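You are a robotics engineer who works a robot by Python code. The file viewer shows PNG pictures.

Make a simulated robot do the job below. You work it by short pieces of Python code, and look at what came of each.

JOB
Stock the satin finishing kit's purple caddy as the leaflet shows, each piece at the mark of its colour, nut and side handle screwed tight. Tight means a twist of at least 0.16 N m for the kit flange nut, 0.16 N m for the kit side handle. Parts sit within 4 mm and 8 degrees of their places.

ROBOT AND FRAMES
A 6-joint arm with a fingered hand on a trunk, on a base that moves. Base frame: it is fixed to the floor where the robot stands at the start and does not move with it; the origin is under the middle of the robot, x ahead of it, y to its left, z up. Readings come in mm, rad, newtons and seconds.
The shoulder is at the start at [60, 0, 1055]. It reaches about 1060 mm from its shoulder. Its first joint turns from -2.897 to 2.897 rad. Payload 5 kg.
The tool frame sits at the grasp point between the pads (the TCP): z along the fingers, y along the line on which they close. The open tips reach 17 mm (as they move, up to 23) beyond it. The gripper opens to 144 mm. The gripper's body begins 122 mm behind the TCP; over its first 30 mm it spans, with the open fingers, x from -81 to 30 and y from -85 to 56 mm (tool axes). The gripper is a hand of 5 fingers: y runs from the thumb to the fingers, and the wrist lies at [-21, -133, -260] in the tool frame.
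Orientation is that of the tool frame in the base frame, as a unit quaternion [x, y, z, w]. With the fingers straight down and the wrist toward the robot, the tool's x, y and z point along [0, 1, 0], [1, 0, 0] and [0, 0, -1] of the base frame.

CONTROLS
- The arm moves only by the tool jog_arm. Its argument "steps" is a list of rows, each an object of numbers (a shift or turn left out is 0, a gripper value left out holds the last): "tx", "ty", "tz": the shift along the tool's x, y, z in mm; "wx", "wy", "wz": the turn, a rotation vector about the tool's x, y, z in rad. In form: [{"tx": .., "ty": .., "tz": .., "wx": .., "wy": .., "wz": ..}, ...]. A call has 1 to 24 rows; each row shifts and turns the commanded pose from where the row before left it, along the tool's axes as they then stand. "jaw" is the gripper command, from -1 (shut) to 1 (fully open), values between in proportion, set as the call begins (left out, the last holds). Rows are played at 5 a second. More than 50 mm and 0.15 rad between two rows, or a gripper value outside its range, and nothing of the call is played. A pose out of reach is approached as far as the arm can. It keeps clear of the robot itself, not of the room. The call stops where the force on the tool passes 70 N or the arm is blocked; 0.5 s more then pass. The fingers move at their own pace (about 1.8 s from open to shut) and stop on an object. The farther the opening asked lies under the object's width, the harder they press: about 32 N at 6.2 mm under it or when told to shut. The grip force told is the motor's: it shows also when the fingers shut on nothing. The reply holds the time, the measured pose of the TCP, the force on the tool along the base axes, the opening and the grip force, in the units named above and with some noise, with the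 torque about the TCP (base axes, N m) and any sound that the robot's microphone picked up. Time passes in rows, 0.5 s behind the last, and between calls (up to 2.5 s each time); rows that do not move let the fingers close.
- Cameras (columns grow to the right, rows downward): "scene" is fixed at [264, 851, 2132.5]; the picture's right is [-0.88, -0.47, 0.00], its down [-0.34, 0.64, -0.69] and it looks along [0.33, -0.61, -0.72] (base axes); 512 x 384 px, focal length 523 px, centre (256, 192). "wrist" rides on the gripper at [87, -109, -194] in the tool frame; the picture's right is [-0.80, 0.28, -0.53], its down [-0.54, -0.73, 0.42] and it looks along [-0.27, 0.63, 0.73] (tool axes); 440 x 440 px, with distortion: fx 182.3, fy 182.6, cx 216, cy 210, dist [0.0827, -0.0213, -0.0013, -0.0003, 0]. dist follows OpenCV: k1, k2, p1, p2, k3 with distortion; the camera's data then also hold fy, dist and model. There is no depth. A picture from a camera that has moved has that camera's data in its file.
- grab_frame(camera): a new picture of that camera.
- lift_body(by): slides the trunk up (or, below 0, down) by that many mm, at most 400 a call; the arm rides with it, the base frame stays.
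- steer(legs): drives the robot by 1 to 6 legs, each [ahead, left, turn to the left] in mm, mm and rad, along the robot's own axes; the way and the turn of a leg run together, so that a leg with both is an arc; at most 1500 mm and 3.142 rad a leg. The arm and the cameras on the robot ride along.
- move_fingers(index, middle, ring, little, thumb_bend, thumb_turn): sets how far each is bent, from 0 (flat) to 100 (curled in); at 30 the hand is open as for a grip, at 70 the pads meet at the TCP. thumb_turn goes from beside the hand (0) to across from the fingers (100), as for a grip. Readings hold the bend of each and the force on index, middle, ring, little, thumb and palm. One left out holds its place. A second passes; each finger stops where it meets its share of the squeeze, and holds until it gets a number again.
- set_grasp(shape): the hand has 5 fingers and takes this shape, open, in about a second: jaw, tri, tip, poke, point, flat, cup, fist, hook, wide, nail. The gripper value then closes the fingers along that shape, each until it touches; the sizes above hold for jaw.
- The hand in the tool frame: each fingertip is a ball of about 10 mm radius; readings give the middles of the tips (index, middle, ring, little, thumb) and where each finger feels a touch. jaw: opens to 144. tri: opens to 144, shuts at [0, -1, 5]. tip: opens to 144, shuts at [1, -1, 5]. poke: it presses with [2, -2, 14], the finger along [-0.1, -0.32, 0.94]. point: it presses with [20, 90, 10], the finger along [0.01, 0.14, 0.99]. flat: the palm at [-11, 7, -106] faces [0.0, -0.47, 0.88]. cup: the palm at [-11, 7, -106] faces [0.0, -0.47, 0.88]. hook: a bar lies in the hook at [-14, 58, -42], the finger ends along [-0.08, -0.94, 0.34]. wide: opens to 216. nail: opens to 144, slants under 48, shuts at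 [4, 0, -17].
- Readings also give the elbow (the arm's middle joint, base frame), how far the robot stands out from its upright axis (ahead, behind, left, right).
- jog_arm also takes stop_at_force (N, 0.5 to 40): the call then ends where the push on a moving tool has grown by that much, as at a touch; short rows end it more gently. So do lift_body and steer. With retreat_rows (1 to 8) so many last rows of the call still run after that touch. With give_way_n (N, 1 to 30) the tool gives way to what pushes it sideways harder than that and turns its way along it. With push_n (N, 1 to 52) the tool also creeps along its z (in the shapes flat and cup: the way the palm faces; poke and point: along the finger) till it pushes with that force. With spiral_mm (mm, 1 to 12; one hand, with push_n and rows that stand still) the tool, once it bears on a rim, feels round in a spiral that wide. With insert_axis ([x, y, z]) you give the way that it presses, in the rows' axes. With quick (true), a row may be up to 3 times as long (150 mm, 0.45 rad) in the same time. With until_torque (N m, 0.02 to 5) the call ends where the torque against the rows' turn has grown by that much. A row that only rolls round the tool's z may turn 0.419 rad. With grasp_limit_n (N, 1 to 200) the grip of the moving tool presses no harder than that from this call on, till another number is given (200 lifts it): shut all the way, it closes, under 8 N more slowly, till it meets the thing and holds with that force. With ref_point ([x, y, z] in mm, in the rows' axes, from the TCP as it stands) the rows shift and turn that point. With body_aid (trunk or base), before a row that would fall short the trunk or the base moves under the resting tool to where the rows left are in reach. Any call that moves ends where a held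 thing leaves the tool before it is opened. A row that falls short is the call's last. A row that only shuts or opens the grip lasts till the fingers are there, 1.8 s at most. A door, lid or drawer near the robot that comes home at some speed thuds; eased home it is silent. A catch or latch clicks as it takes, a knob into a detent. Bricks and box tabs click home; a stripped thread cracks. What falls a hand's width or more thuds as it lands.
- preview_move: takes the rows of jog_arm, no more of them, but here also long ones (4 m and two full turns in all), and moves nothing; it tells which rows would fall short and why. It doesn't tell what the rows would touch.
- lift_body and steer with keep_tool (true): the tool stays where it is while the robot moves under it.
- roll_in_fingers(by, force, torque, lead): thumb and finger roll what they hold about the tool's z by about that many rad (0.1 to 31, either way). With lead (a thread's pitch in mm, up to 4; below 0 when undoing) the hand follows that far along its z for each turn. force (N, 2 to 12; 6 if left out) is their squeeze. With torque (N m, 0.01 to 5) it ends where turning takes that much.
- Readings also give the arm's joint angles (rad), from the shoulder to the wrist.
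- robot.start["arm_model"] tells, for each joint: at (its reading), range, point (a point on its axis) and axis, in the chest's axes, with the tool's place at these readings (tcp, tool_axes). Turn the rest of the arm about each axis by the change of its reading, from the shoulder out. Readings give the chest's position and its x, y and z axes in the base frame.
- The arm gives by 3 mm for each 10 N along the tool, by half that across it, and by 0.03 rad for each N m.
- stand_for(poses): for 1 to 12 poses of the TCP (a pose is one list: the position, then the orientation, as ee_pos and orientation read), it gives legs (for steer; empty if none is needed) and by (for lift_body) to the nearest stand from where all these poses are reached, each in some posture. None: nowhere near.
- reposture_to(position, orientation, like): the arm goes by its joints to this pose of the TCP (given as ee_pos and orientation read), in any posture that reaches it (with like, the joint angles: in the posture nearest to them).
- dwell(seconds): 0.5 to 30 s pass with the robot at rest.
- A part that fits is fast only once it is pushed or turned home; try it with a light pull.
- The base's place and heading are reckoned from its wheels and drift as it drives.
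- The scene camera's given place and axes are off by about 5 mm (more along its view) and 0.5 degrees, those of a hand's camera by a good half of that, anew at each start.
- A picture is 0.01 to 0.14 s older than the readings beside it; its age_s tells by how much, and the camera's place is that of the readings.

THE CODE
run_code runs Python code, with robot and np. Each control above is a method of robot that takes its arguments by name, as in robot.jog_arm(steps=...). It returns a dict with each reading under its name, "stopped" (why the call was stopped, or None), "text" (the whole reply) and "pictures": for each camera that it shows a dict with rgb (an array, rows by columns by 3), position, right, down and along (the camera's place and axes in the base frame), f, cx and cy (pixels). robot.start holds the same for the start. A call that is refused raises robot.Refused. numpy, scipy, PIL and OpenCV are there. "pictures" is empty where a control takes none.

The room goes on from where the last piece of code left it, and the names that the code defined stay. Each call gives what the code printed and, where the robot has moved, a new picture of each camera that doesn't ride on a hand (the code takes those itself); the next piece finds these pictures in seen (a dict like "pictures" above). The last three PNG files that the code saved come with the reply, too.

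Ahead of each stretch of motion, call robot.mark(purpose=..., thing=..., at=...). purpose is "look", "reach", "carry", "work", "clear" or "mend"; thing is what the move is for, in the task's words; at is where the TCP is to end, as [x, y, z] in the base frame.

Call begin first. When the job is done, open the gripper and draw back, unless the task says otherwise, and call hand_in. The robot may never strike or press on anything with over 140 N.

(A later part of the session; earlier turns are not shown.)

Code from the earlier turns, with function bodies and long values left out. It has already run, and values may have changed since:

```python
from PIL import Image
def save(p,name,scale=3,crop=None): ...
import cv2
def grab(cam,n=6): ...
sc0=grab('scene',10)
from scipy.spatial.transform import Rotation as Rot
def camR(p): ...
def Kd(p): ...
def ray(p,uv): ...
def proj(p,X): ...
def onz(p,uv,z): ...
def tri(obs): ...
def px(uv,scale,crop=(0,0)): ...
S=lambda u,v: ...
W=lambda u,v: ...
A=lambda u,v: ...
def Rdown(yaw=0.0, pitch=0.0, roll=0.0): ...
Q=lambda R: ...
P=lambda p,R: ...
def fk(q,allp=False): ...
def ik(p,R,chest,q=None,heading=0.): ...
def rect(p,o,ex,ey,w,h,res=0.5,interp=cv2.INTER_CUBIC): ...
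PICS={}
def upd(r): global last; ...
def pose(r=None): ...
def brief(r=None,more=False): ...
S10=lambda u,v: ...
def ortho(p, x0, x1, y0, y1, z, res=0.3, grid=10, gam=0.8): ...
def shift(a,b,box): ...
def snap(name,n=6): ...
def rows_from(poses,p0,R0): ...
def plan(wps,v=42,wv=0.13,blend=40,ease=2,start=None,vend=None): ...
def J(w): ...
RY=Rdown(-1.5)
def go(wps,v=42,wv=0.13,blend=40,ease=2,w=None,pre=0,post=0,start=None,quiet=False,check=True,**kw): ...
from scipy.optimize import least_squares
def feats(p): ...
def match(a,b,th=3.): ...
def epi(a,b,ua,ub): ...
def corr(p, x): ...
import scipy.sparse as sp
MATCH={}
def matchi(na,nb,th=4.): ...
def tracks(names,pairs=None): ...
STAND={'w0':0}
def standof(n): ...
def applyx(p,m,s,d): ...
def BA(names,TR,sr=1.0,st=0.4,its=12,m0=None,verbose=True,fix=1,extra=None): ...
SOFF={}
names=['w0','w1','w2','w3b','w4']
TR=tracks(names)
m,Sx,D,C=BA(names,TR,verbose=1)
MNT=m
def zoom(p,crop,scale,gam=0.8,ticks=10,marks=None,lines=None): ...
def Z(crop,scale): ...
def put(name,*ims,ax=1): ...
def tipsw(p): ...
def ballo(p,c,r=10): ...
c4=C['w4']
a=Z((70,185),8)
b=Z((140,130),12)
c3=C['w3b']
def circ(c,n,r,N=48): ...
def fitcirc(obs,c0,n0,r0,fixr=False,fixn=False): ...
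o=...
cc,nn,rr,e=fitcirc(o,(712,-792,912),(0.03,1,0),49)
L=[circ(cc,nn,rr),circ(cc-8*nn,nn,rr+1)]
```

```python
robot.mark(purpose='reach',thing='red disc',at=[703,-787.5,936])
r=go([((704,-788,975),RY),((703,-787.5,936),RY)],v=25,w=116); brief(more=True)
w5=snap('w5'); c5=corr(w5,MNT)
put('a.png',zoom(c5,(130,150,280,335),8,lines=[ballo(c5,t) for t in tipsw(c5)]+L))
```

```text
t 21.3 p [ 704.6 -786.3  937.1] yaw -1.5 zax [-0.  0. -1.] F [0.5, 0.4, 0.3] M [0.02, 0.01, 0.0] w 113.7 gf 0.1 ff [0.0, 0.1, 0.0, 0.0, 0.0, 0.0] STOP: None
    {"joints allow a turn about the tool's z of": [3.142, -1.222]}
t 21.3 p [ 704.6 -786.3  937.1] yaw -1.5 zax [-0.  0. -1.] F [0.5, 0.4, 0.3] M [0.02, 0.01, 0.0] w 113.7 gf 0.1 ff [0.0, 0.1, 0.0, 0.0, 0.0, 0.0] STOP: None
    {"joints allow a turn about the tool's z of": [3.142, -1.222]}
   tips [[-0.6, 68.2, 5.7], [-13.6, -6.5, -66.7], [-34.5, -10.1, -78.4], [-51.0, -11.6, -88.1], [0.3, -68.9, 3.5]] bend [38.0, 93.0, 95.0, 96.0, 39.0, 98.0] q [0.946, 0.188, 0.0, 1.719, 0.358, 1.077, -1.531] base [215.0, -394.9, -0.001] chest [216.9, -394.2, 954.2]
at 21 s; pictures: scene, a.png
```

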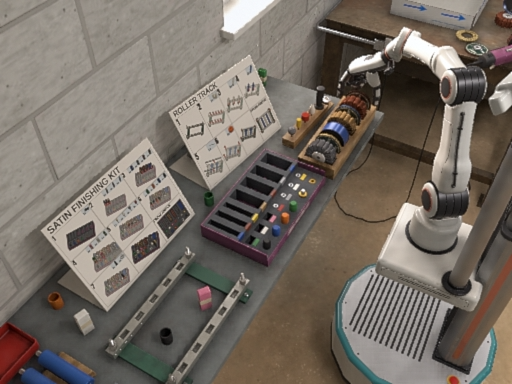

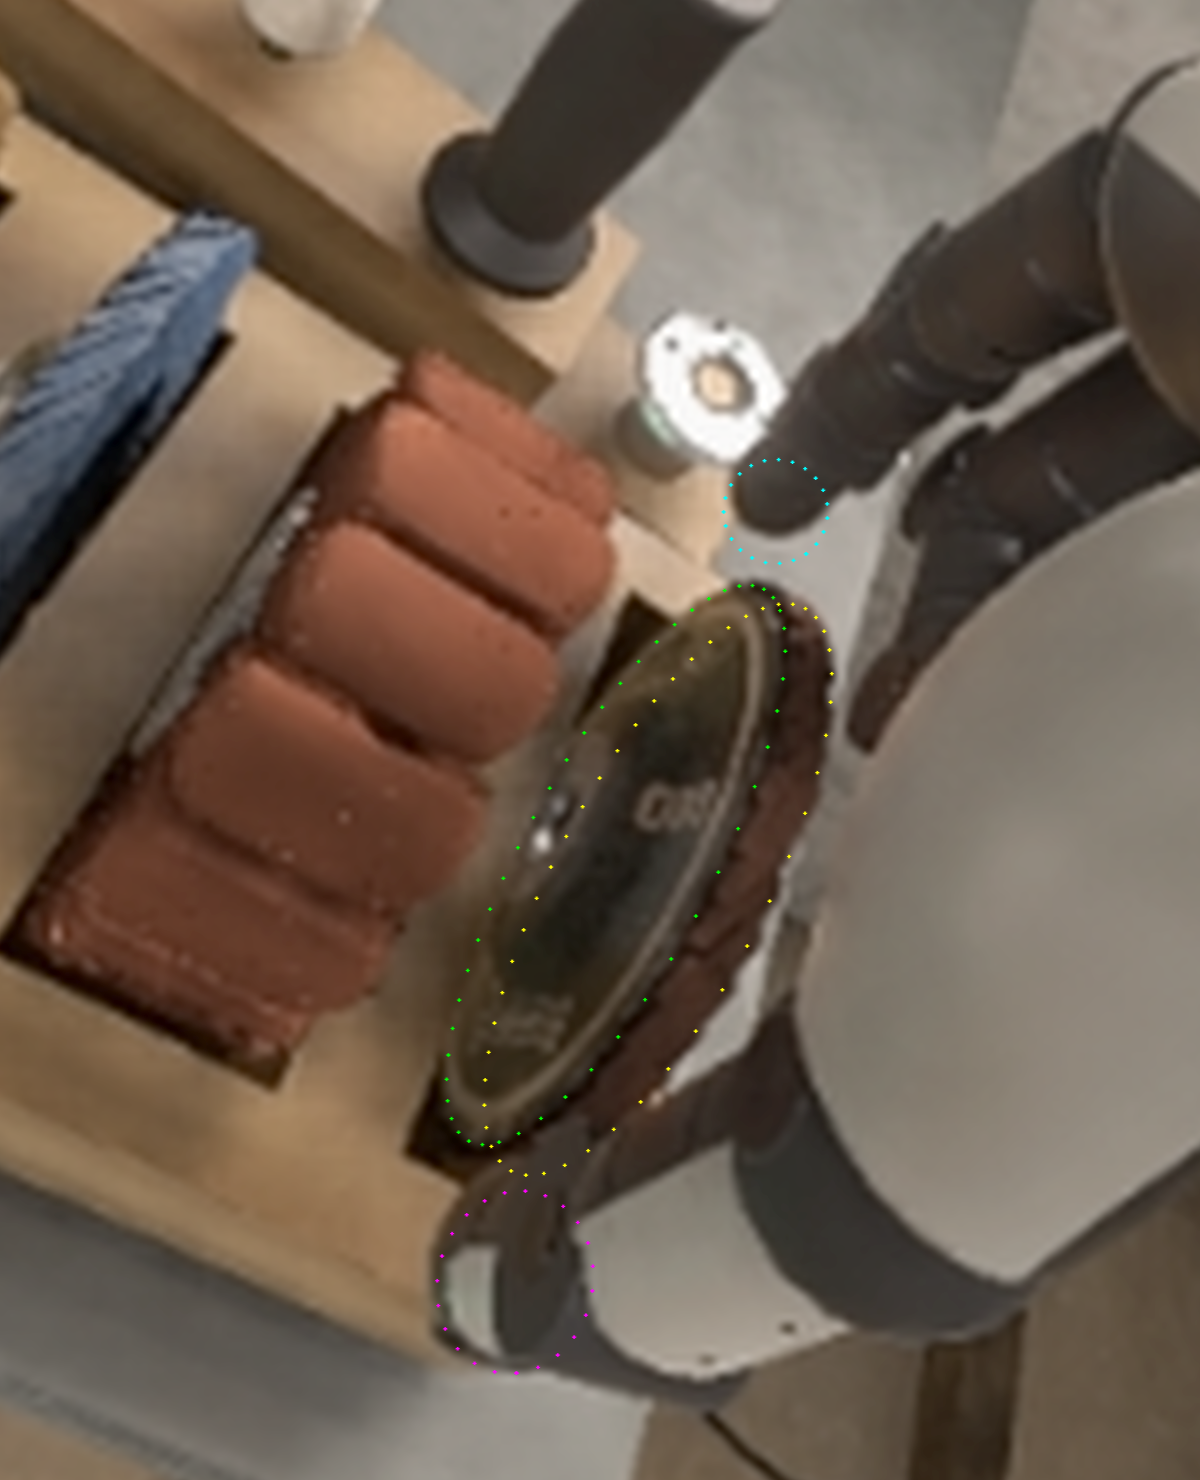

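```python
robot.mark(purpose='reach',thing='red disc',at=[701,-786.5,936])
r=go([((701,-786.5,936),RY)],v=10,ease=0,w=0,post=4,grasp_limit_n=12); print(r['text'])
w6=snap('w6'); c6=corr(w6,MNT)
put('a.png',zoom(c6,(130,150,280,335),7,lines=[ballo(c6,t) for t in tipsw(c6)]+L))
```

```text
t 22.7 p [ 701.2 -786.4  934.7] yaw -1.5 zax [ 0.  0. -1.] F [1.3, -0.2, 1.6] M [0.02, -0.03, 0.0] w 90.7 gf 11.9 ff [11.3, 0.0, 0.1, 0.0, 10.5, 0.0] STOP: None
    {'mean force': [0.28, -0.01, 0.37], 'touch': [[-0.8, 48.3, 7.9], None, None, None, [-1.0, -50.0, 6.5]], "joints allow a turn about the tool's z of": [3.142, -1.222]}
t: 22.7
ee_pos: [701.2, -786.4, 934.7]
orientation: [0.716, 0.698, 0.001, 0.0]
force: [1.3, -0.2, 1.6]
mean force: [0.28, -0.01, 0.37]
moment: [0.02, -0.03, 0.0]
grip_width: 90.7
finger_force: 11.9
shape: tip
bend: [45.0, 96.0, 98.0, 99.0, 44.0, 99.0]
finger forces: [11.3, 0.0, 0.1, 0.0, 10.5, 0.0]
fingertips: [[0.1, 55.0, 6.8], [-13.2, -6.3, -74.1], [-35.2, -10.0, -84.6], [-50.3, -9.7, -92.9], [0.1, -58.3, 3.9]]
touch: [[-0.8, 48.3, 7.9], -, -, -, [-1.0, -50.0, 6.5]]
joint angles: [0.951, 0.183, 0.0, 1.726, 0.361, 1.077, -1.539]
elbow: [334.5, -476.8, 1297.0]
joints allow a turn about the tool's z of: [3.142, -1.222]
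trunk travel left (down, up): [-364.0, 226.0]
robot x, y, heading: [215.0, -394.9, -0.001]
stands out: [567.0, 319.0, 319.0, 481.0]
chest position: [216.9, -394.2, 954.2]
chest axes: [[1.0, -0.002, -0.0005], [0.002, 1.0, 0.0006], [0.0005, -0.0006, 1.0]]
at 23 s; pictures: scene, a.png
```

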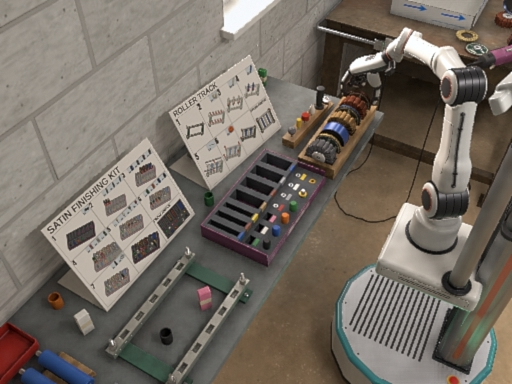

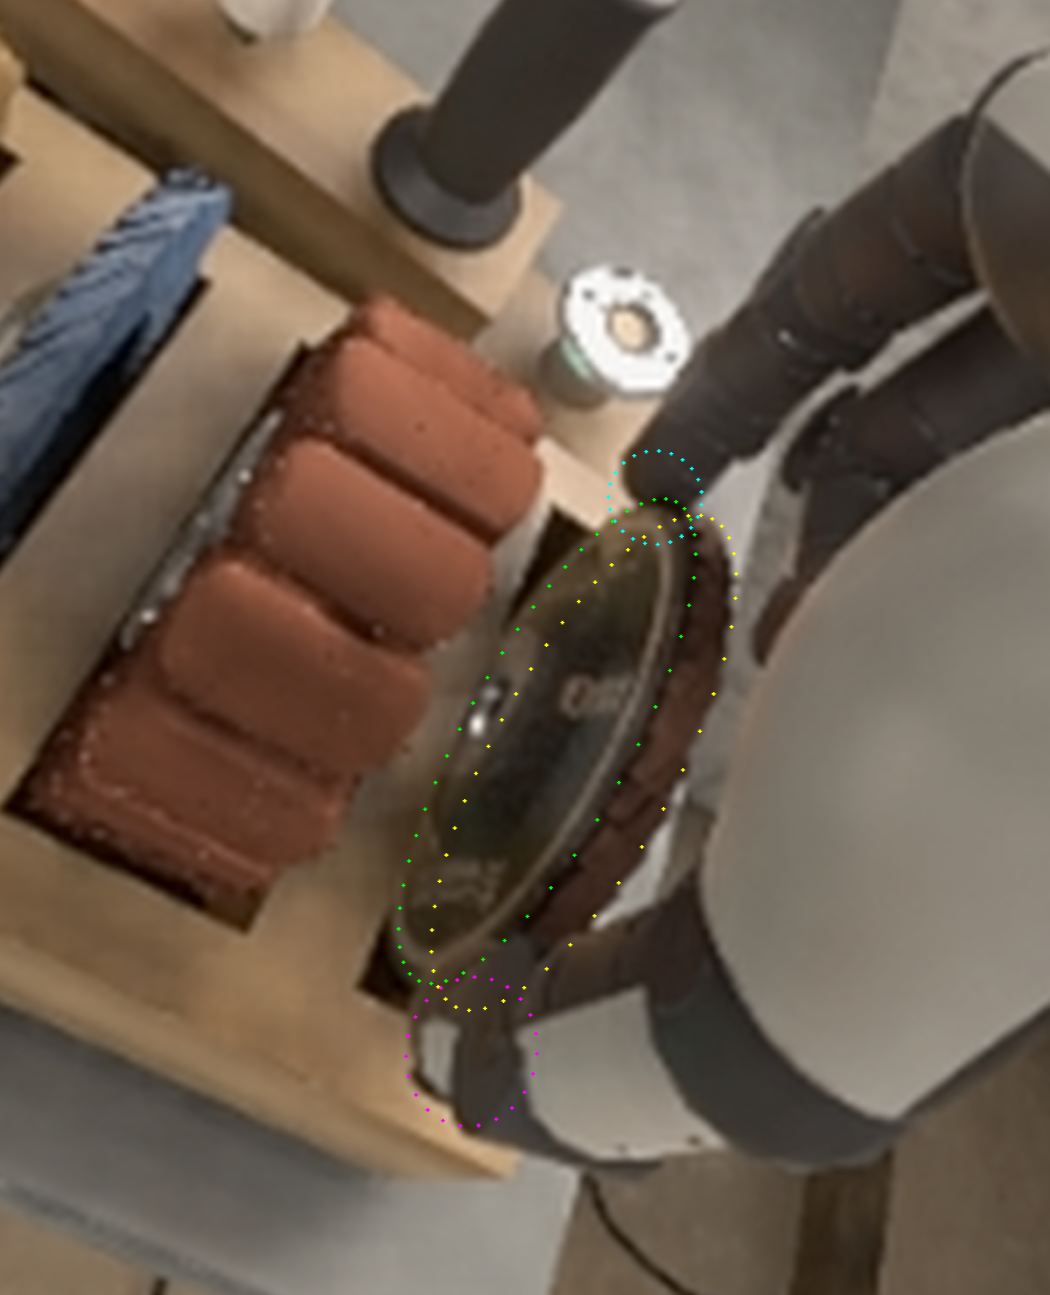

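```python
robot.mark(purpose='carry',thing='red disc',at=[800,-230,1050])
r=go([((701,-786.5,1055),RY),((800,-230,1050),RY)],v=45,blend=22); brief(more=True)
w7=snap('w7'); c7=corr(w7,MNT)
save(w7,'a.png',3.5)
put('b.png',ortho(C['w0'],660,920,-400,40,904,0.33),ortho(sc0,660,920,-400,40,904,0.33),ax=0)
```

```text
t 27.4 p [ 800.8 -229.8 1047.5] yaw -1.5 zax [-0.   -0.01 -1.  ] F [-0.6, 0.4, -0.9] M [0.02, 0.01, -0.01] w 91.0 gf 12.2 ff [10.6, 0.0, 0.0, 0.0, 10.6, 0.0] STOP: None
    {'touch': [[-1.3, 48.1, 8.5], None, None, None, [-1.4, -49.9, 6.7]], "joints allow a turn about the tool's z of": [1.745, -2.269]}
t 27.4 p [ 800.8 -229.8 1047.5] yaw -1.5 zax [-0.   -0.01 -1.  ] F [-0.6, 0.4, -0.9] M [0.02, 0.01, -0.01] w 91.0 gf 12.2 ff [10.6, 0.0, 0.0, 0.0, 10.6, 0.0] STOP: None
    {'touch': [[-1.3, 48.1, 8.5], None, None, None, [-1.4, -49.9, 6.7]], "joints allow a turn about the tool's z of": [1.745, -2.269]}
   tips [[0.1, 55.0, 6.8], [-11.7, -2.7, -83.8], [-34.8, -6.9, -92.1], [-52.0, -7.4, -99.9], [0.1, -58.3, 3.9]] bend [45.0, 100.0, 100.0, 100.0, 44.0, 99.0] q [-0.361, -0.094, 0.0, 1.77, -0.581, 1.031, 0.232] base [215.0, -394.9, -0.001] chest [215.6, -393.4, 955.5]
at 27 s; pictures: scene, a.png, b.png
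```

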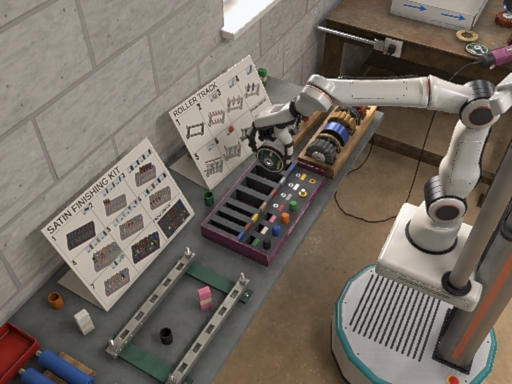

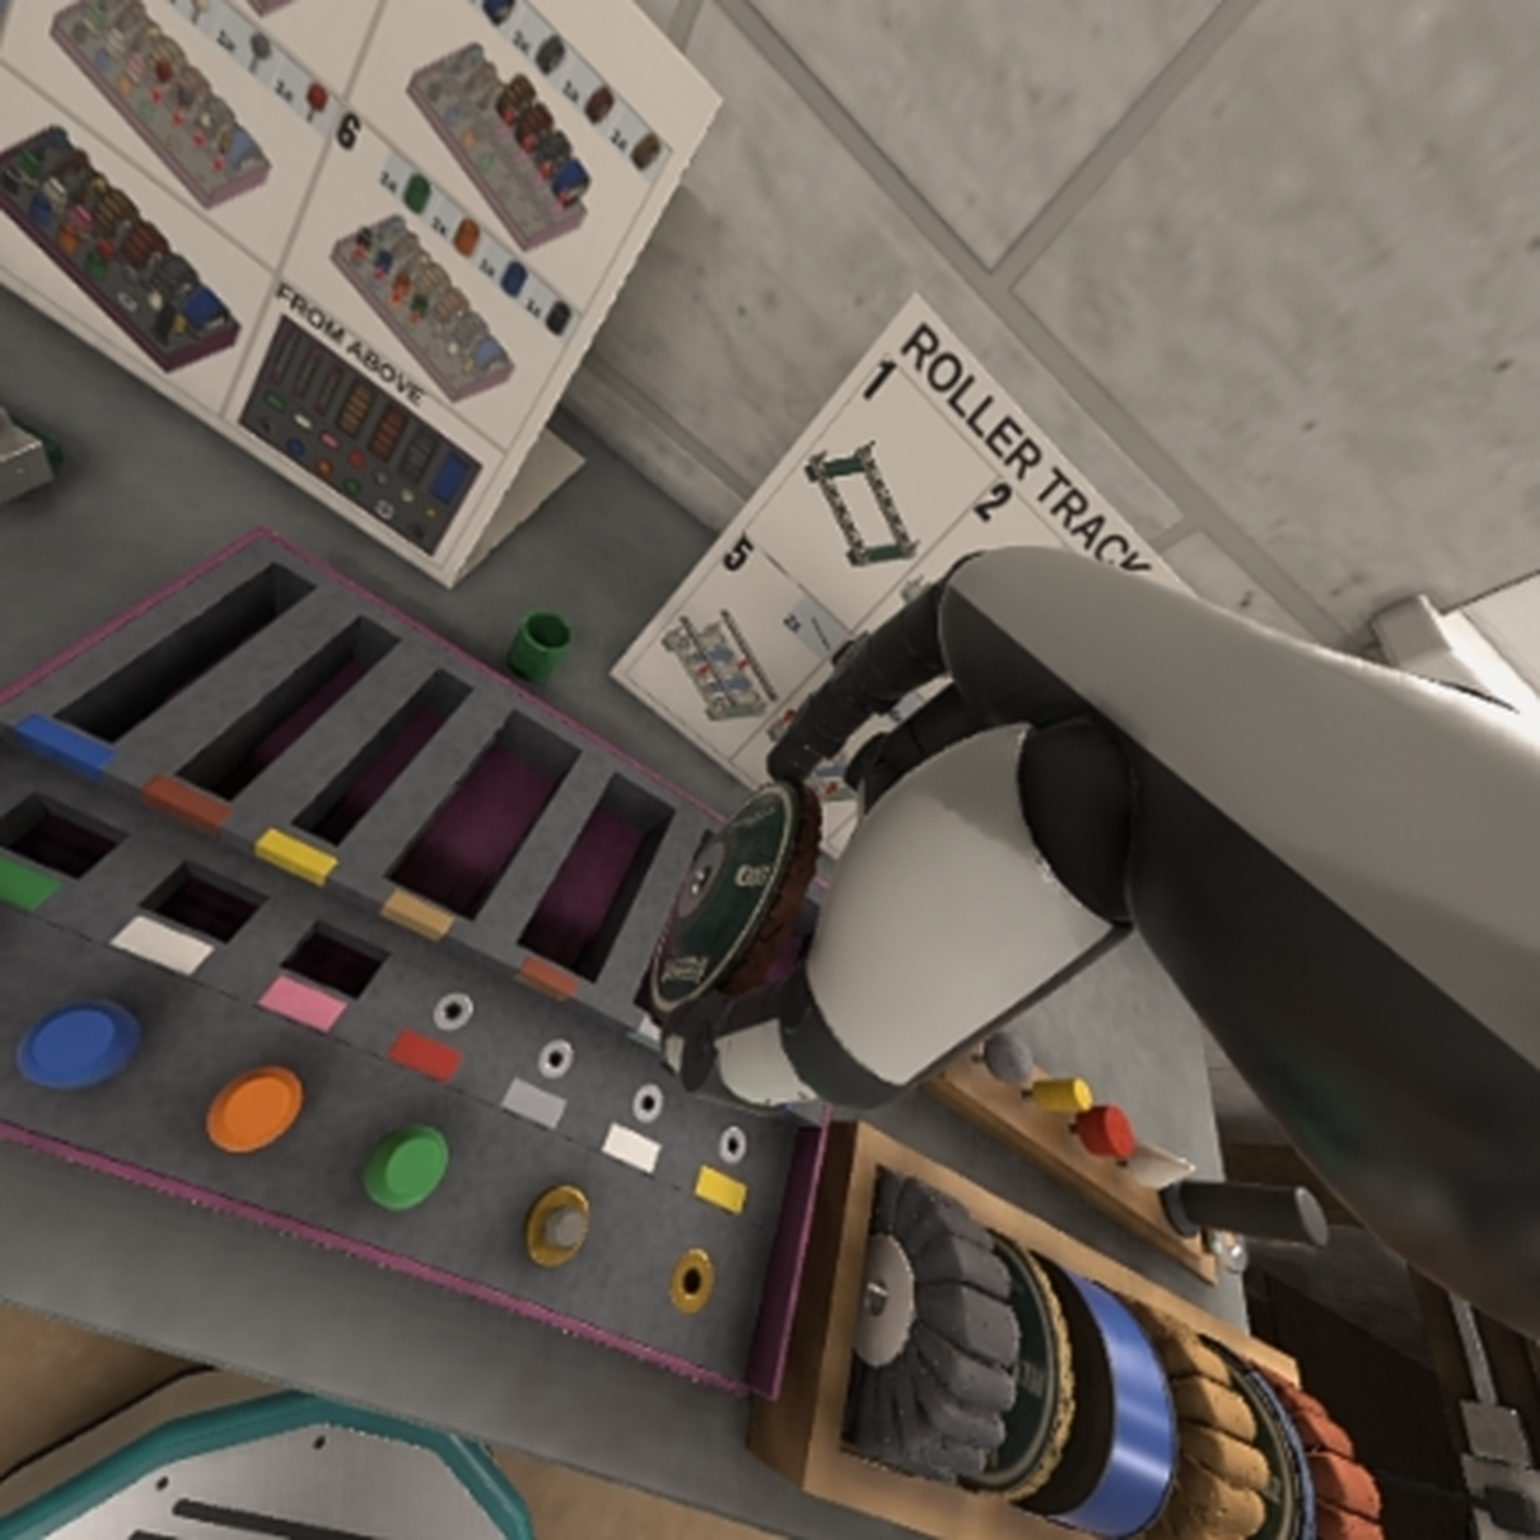

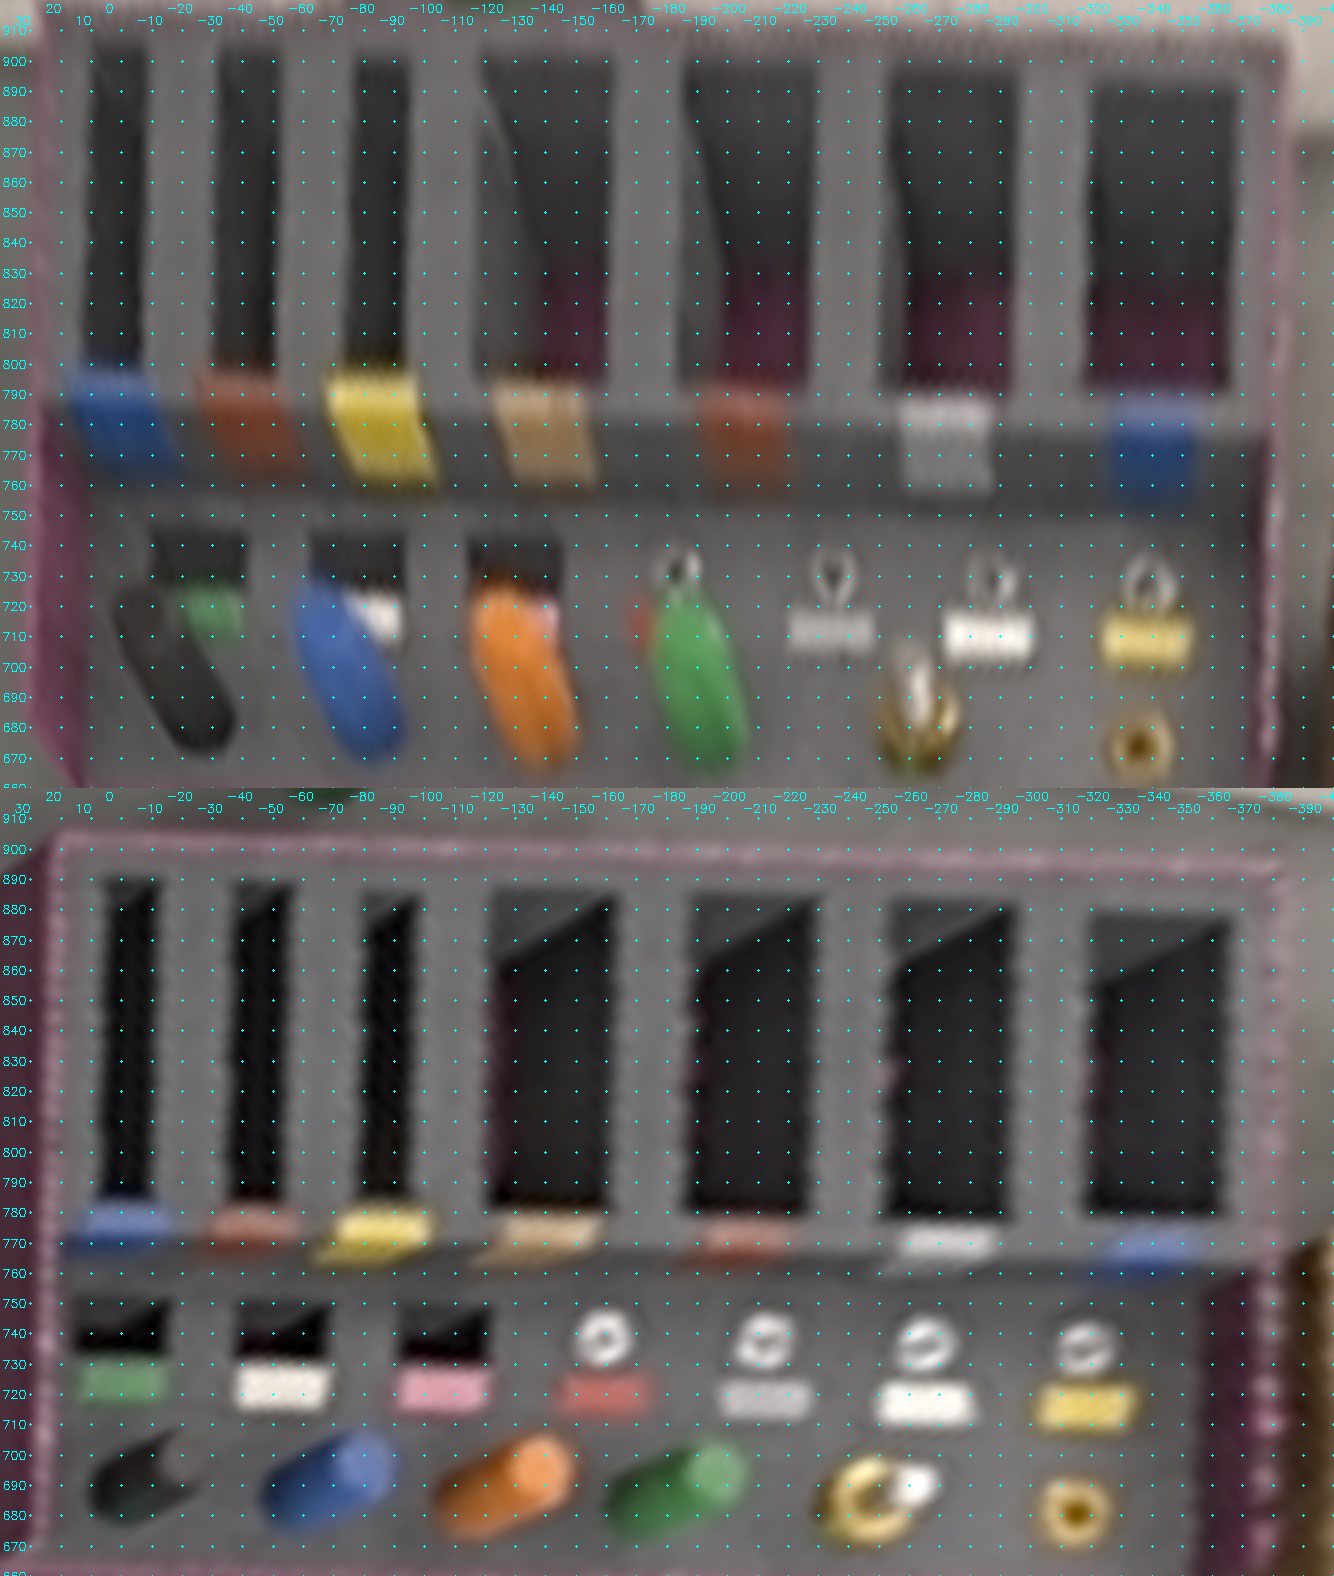

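```python
names=['w0','w1','w2','w3b','w4','w5','w7']
m,Sx,D,C=BA(names,tracks(names),verbose=2); MNT=m
c7=C['w7']; A35=lambda u,v:px((u,v),3.5)
for z in (904,908): print([onz(c7,A35(*u),z) for u in [(361,616),(402,638),(176,777),(230,800)]])
print(tri([(c7,A35(732,1144)),(C['w1'],W(180,567)),(C['w2'],W(118,297))]),tri([(c7,A35(263,527)),(C['w0'],W(812,368)),(sc0,S(90,1205))]))
robot.mark(purpose='carry',thing='red disc',at=[840,-42,1000])
RC=Rdown(-1.3)
r=go([((840,-42,1000),RC)],v=42)
w8=snap('w8'); save(w8,'a.png',3.5)
```

```text
pts 852 med res 0.088 mount [ 6.66 -4.07 -4.52  0.06 -0.6   0.37] +- [1.17 1.09 1.1  2.97 2.97 2.97] stands {0: array([ 0.46, -1.47, -4.36]), 1: array([-0.,  0.,  0.])}
   w0 [-0.55 -0.08 -0.33 -0.01  0.01  0.02] 240 0.12
   w1 [-0.16 -0.09  0.17 -0.25  0.04  0.12] 480 0.1
   w2 [ 1.61  1.94 -0.07  0.07 -0.52  0.3 ] 416 0.1
   w3b [-0.07  0.55  1.07 -0.12  0.2  -0.91] 419 0.09
   w4 [ 0.33 -0.77 -0.82  0.19  0.19  0.15] 401 0.08
   w5 [-1.1  -1.53  0.04  0.08 -0.03  0.47] 300 0.07
   w7 [ 0.08 -0.1  -0.14  0.04  0.1  -0.15] 117 0.04
[array([898.27, -35.17, 904.  ]), array([899.35, -55.88, 904.  ]), array([788.86, -32.96, 904.  ]), array([789.43, -52.81, 904.  ])]
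[array([895.84, -36.38, 908.  ]), array([896.92, -56.84, 908.  ]), array([787.74, -34.19, 908.  ]), array([788.31, -53.81, 908.  ])]
(array([ 748.3 , -339.48,  886.45]), [0.2, 0.2, 0.1]) (array([906.66,  21.54, 906.81]), [2.9, 0.2, 1.8])
t 29.3 p [838.7 -43.2 999. ] yaw -1.2 zax [-0. -0. -1.] F [-0.2, 0.2, -1.0] M [0.01, 0.0, 0.0] w 90.9 gf 11.5 ff [10.5, 0.0, 0.0, 0.1, 10.5, 0.0] STOP: None
    {'touch': [[-2.0, 48.0, 7.5], None, None, None, [-0.7, -49.8, 7.2]], "joints allow a turn about the tool's z of": [1.222, -2.094]}
at 29 s; pictures: scene, a.png
```

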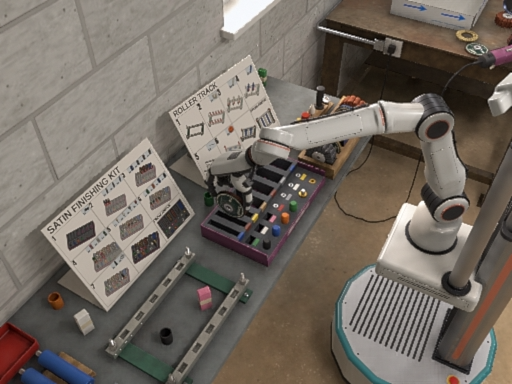

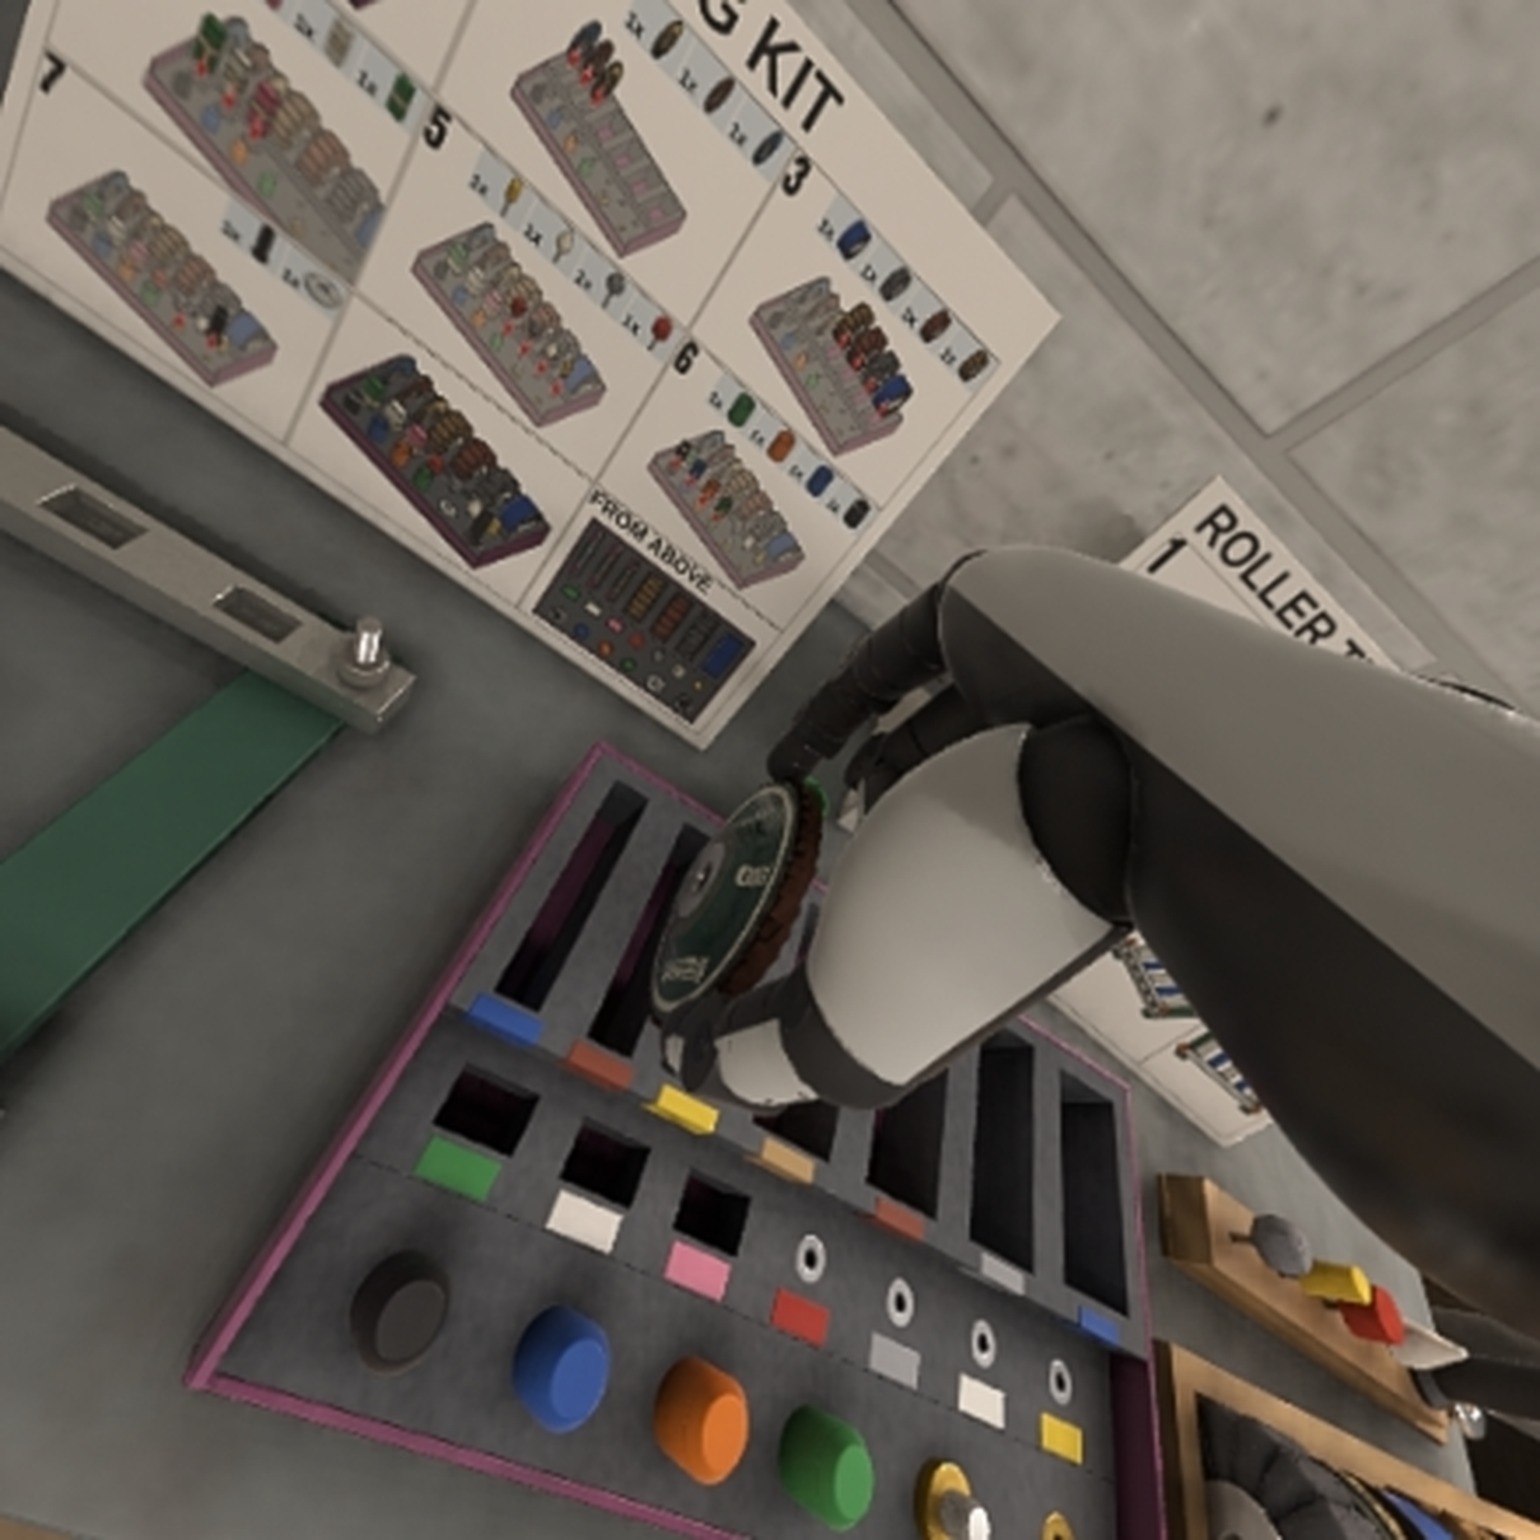

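```python
names=['w0','w1','w2','w3b','w4','w5','w7','w8']
m,Sx,D,C=BA(names,tracks(names),verbose=2); MNT=m
c7=C['w7'];c8=C['w8']
for k,(u,v) in {'s1 bl':((273,562),(617,779)),'s1 br':((318,585),(648,798)),'s1 fl':((54,716),(497,992)),'s1 fr':((113,745),(536,1013)),'s2 bl':((361,616),(683,822)),'s2 fl':((176,777),(588,1037)),'s2 fr':((230,800),(628,1059)),
 'h red':((453,1011),(811,1258)),'h grey':((556,1058),(900,1303)),'h white':((647,1103),(983,1344)),'h yel':((732,1144),(1060,1382))}.items():
    print(k,*tri([(c7,A35(*u)),(c8,A35(*v))]))
put('a.png',ortho(c7,760,920,-400,40,906,0.3),ortho(c8,760,920,-400,40,906,0.3),ax=0)
im=rect(c8,(1135,370,1113),(-0.04,-1,0),np.array([-150,6,-261])/301,430,310,0.27)
Image.fromarray((255*(im/255.)**0.8).astype(np.uint8)).save('b.png')
put('c.png',zoom(c8,(160,205,250,315),10))
```

```text
pts 1016 med res 0.086 mount [ 6.43 -3.43 -3.39 -0.16 -0.96  0.42] +- [1.05 1.01 0.81 2.96 2.96 2.97] stands {0: array([ 0.52, -1.  , -4.34]), 1: array([-0.,  0.,  0.])}
   w0 [-0.46 -0.17 -0.22 -0.01  0.01  0.01] 251 0.13
   w1 [-0.19 -0.21  0.13 -0.29  0.05  0.06] 480 0.1
   w2 [ 1.61  1.85 -0.11 -0.   -0.52  0.28] 416 0.1
   w3b [-0.08  0.46  1.04 -0.2   0.19 -0.93] 419 0.09
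   w4 [ 0.31 -0.76 -0.77  0.28  0.22  0.17] 401 0.08
   w5 [-1.13 -1.5   0.07  0.16 -0.03  0.52] 300 0.07
   w7 [ 0.83  0.13 -0.08  0.12 -0.26  0.19] 270 0.06
   w8 [-0.77  0.12 -0.11 -0.06  0.31 -0.3 ] 190 0.06
s1 bl [897.32   5.8  910.81] [0.3, 0.3]
s1 br [899.44 -13.19 908.43] [0.2, 0.2]
s1 fl [790.04   7.7  911.68] [0.3, 0.3]
s1 fr [790.23 -10.59 907.41] [0.0, 0.0]
s2 bl [898.02 -35.73 907.  ] [0.1, 0.1]
s2 fl [789.39 -33.97 908.44] [0.4, 0.4]
s2 fr [788.97 -53.63 908.91] [0.3, 0.2]
h red [ 753.42 -176.99  887.67] [0.2, 0.2]
h grey [ 751.86 -231.04  887.53] [0.1, 0.1]
h white [ 750.04 -284.1   888.25] [0.1, 0.1]
h yel [ 748.72 -337.8   888.28] [0.0, 0.0]
at 29 s; pictures: a.png, b.png, c.png
```

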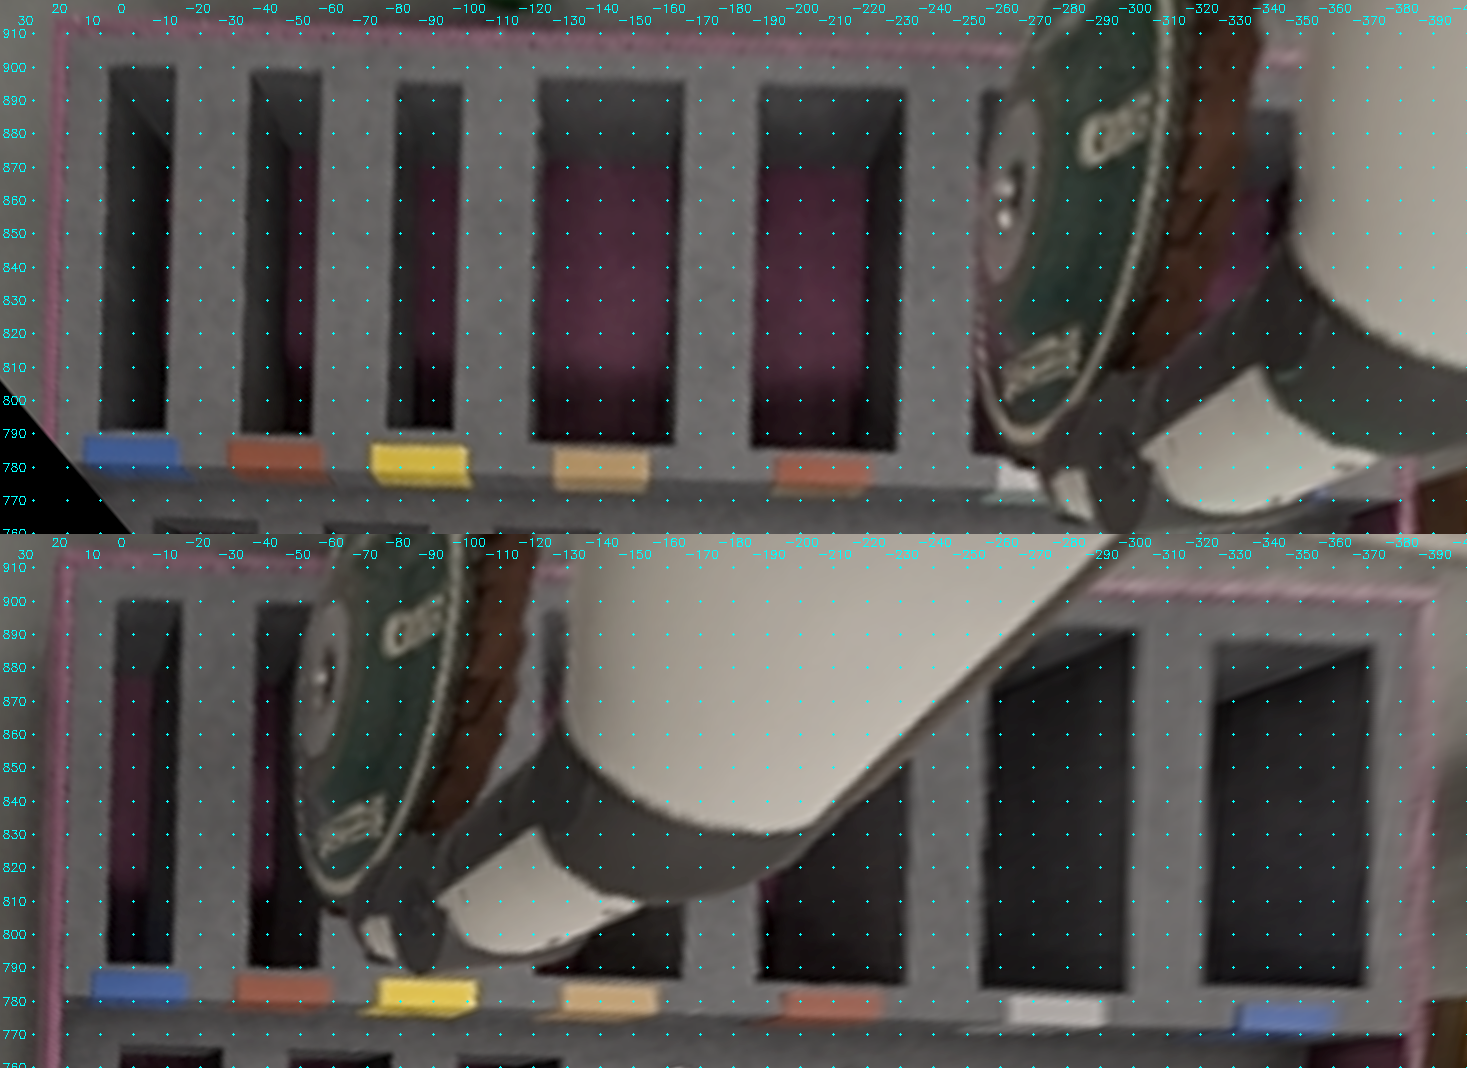

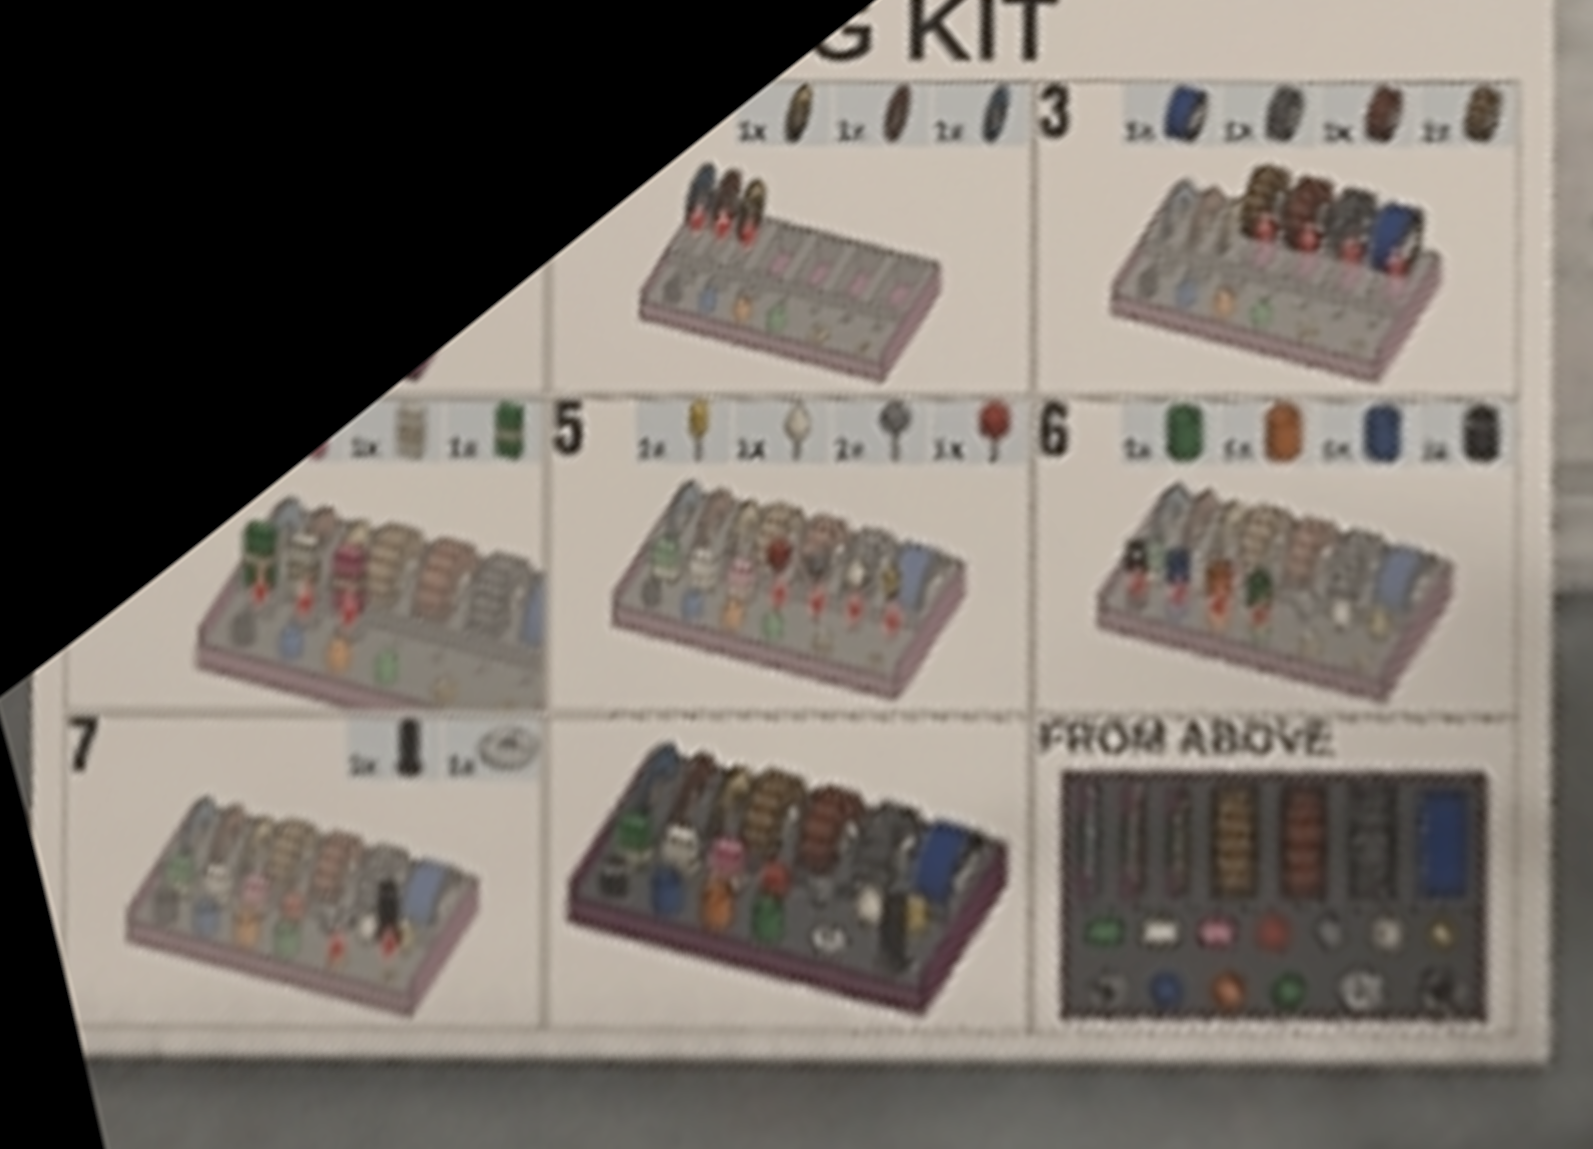

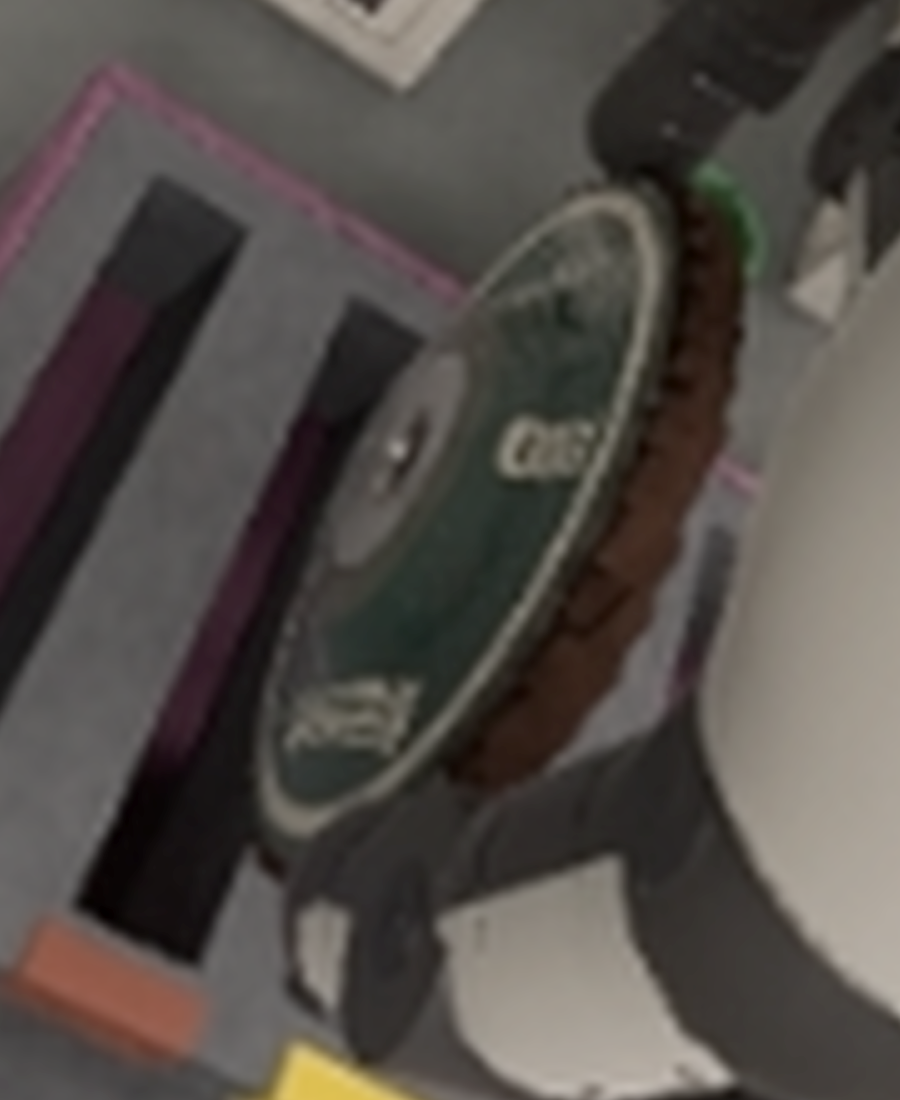

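```python
def ridge(p,c,n,r,sel=None,span=2.5,sign=1,thr=8):
    # brightest line near a projected circle
    g=cv2.cvtColor(p['rgb'],cv2.COLOR_RGB2GRAY).astype(np.float32)
    U=proj(p,circ(c,n,r,90)); out=[]
    for i,u in enumerate(U):
        t=U[(i+1)%90]-U[i-1];t/=np.linalg.norm(t);nr=np.array([-t[1],t[0]])
        s=np.linspace(-span,span,41);q=(u+s[:,None]*nr).astype(np.float32)
        v=sign*cv2.remap(g,q[None,:,0],q[None,:,1],cv2.INTER_CUBIC)[0];k=v.argmax()
        if 3<k<37 and v[k]-max(v[:k].min(),v[k:].min())>thr: out.append(q[k])
    return out
a=Z((160,205),10)
ring8=[a(*u) for u in [(305,825),(270,770),(268,720),(380,790),(480,665),(570,520),(630,380),(652,270),(610,200),(545,225),(490,280)]]
a=Z((130,150),8)
ring5=[a(*u) for u in [(490,1105),(455,1060),(570,1040),(650,925),(715,800),(750,700),(755,630),(725,603),(690,625)]]
a=Z((70,185),8)
ring4=[a(*u) for u in [(770,920),(750,885),(830,855),(900,755),(965,630),(1012,520),(1022,465),(1005,442)]]
f=fitcirc([(C['w5'],ring5),(C['w4'],ring4)],(701,-781,920),(0.03,1,0),45); print(f); RING=f[2]
def intool(p,X): pe,Re=p['ee']; return (np.array(X)-pe)@Re
for r0 in (RING-1,RING,RING+1):
    g=fitcirc([(c8,ring8)],(839,-38,984),(0.03,1,0),r0,fixr=True); print(g[0],g[1]*100,g[2:],intool(c8,g[0]))
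print(intool(w6,f[0]))
g=fitcirc([(c8,ring8)],(839,-38,984),(0.03,1,0),RING,fixr=True)
sc=grab('scene')
put('a.png',zoom(c8,(160,205,250,315),8,lines=[circ(g[0],g[1],g[2]),circ(g[0]-9*g[1],g[1],50)]),zoom(sc,(195,160,275,250),9,lines=[circ(g[0],g[1],g[2])]))
```

```text
(array([ 708.18, -787.12,  903.84]), array([ 0.05,  1.  , -0.08]), np.float64(49.36216609860086), np.float64(1.737649918124461))
[848.09 -45.26 962.17] [ 2.17 99.89 -4.06] (np.float64(48.36216470250141), np.float64(0.4503469013031323)) [-1.81  9.48 36.82]
[850.45 -47.22 957.41] [ 2.17 99.89 -4.06] (np.float64(49.36216438244228), np.float64(0.45034143260212034)) [-3.72 11.9  41.57]
[852.82 -49.19 952.66] [ 2.17 99.89 -4.06] (np.float64(50.362164061688574), np.float64(0.4503355636853766)) [-5.62 14.31 46.33]
[-0.59  6.96 30.87]
at 29 s; pictures: a.png
```

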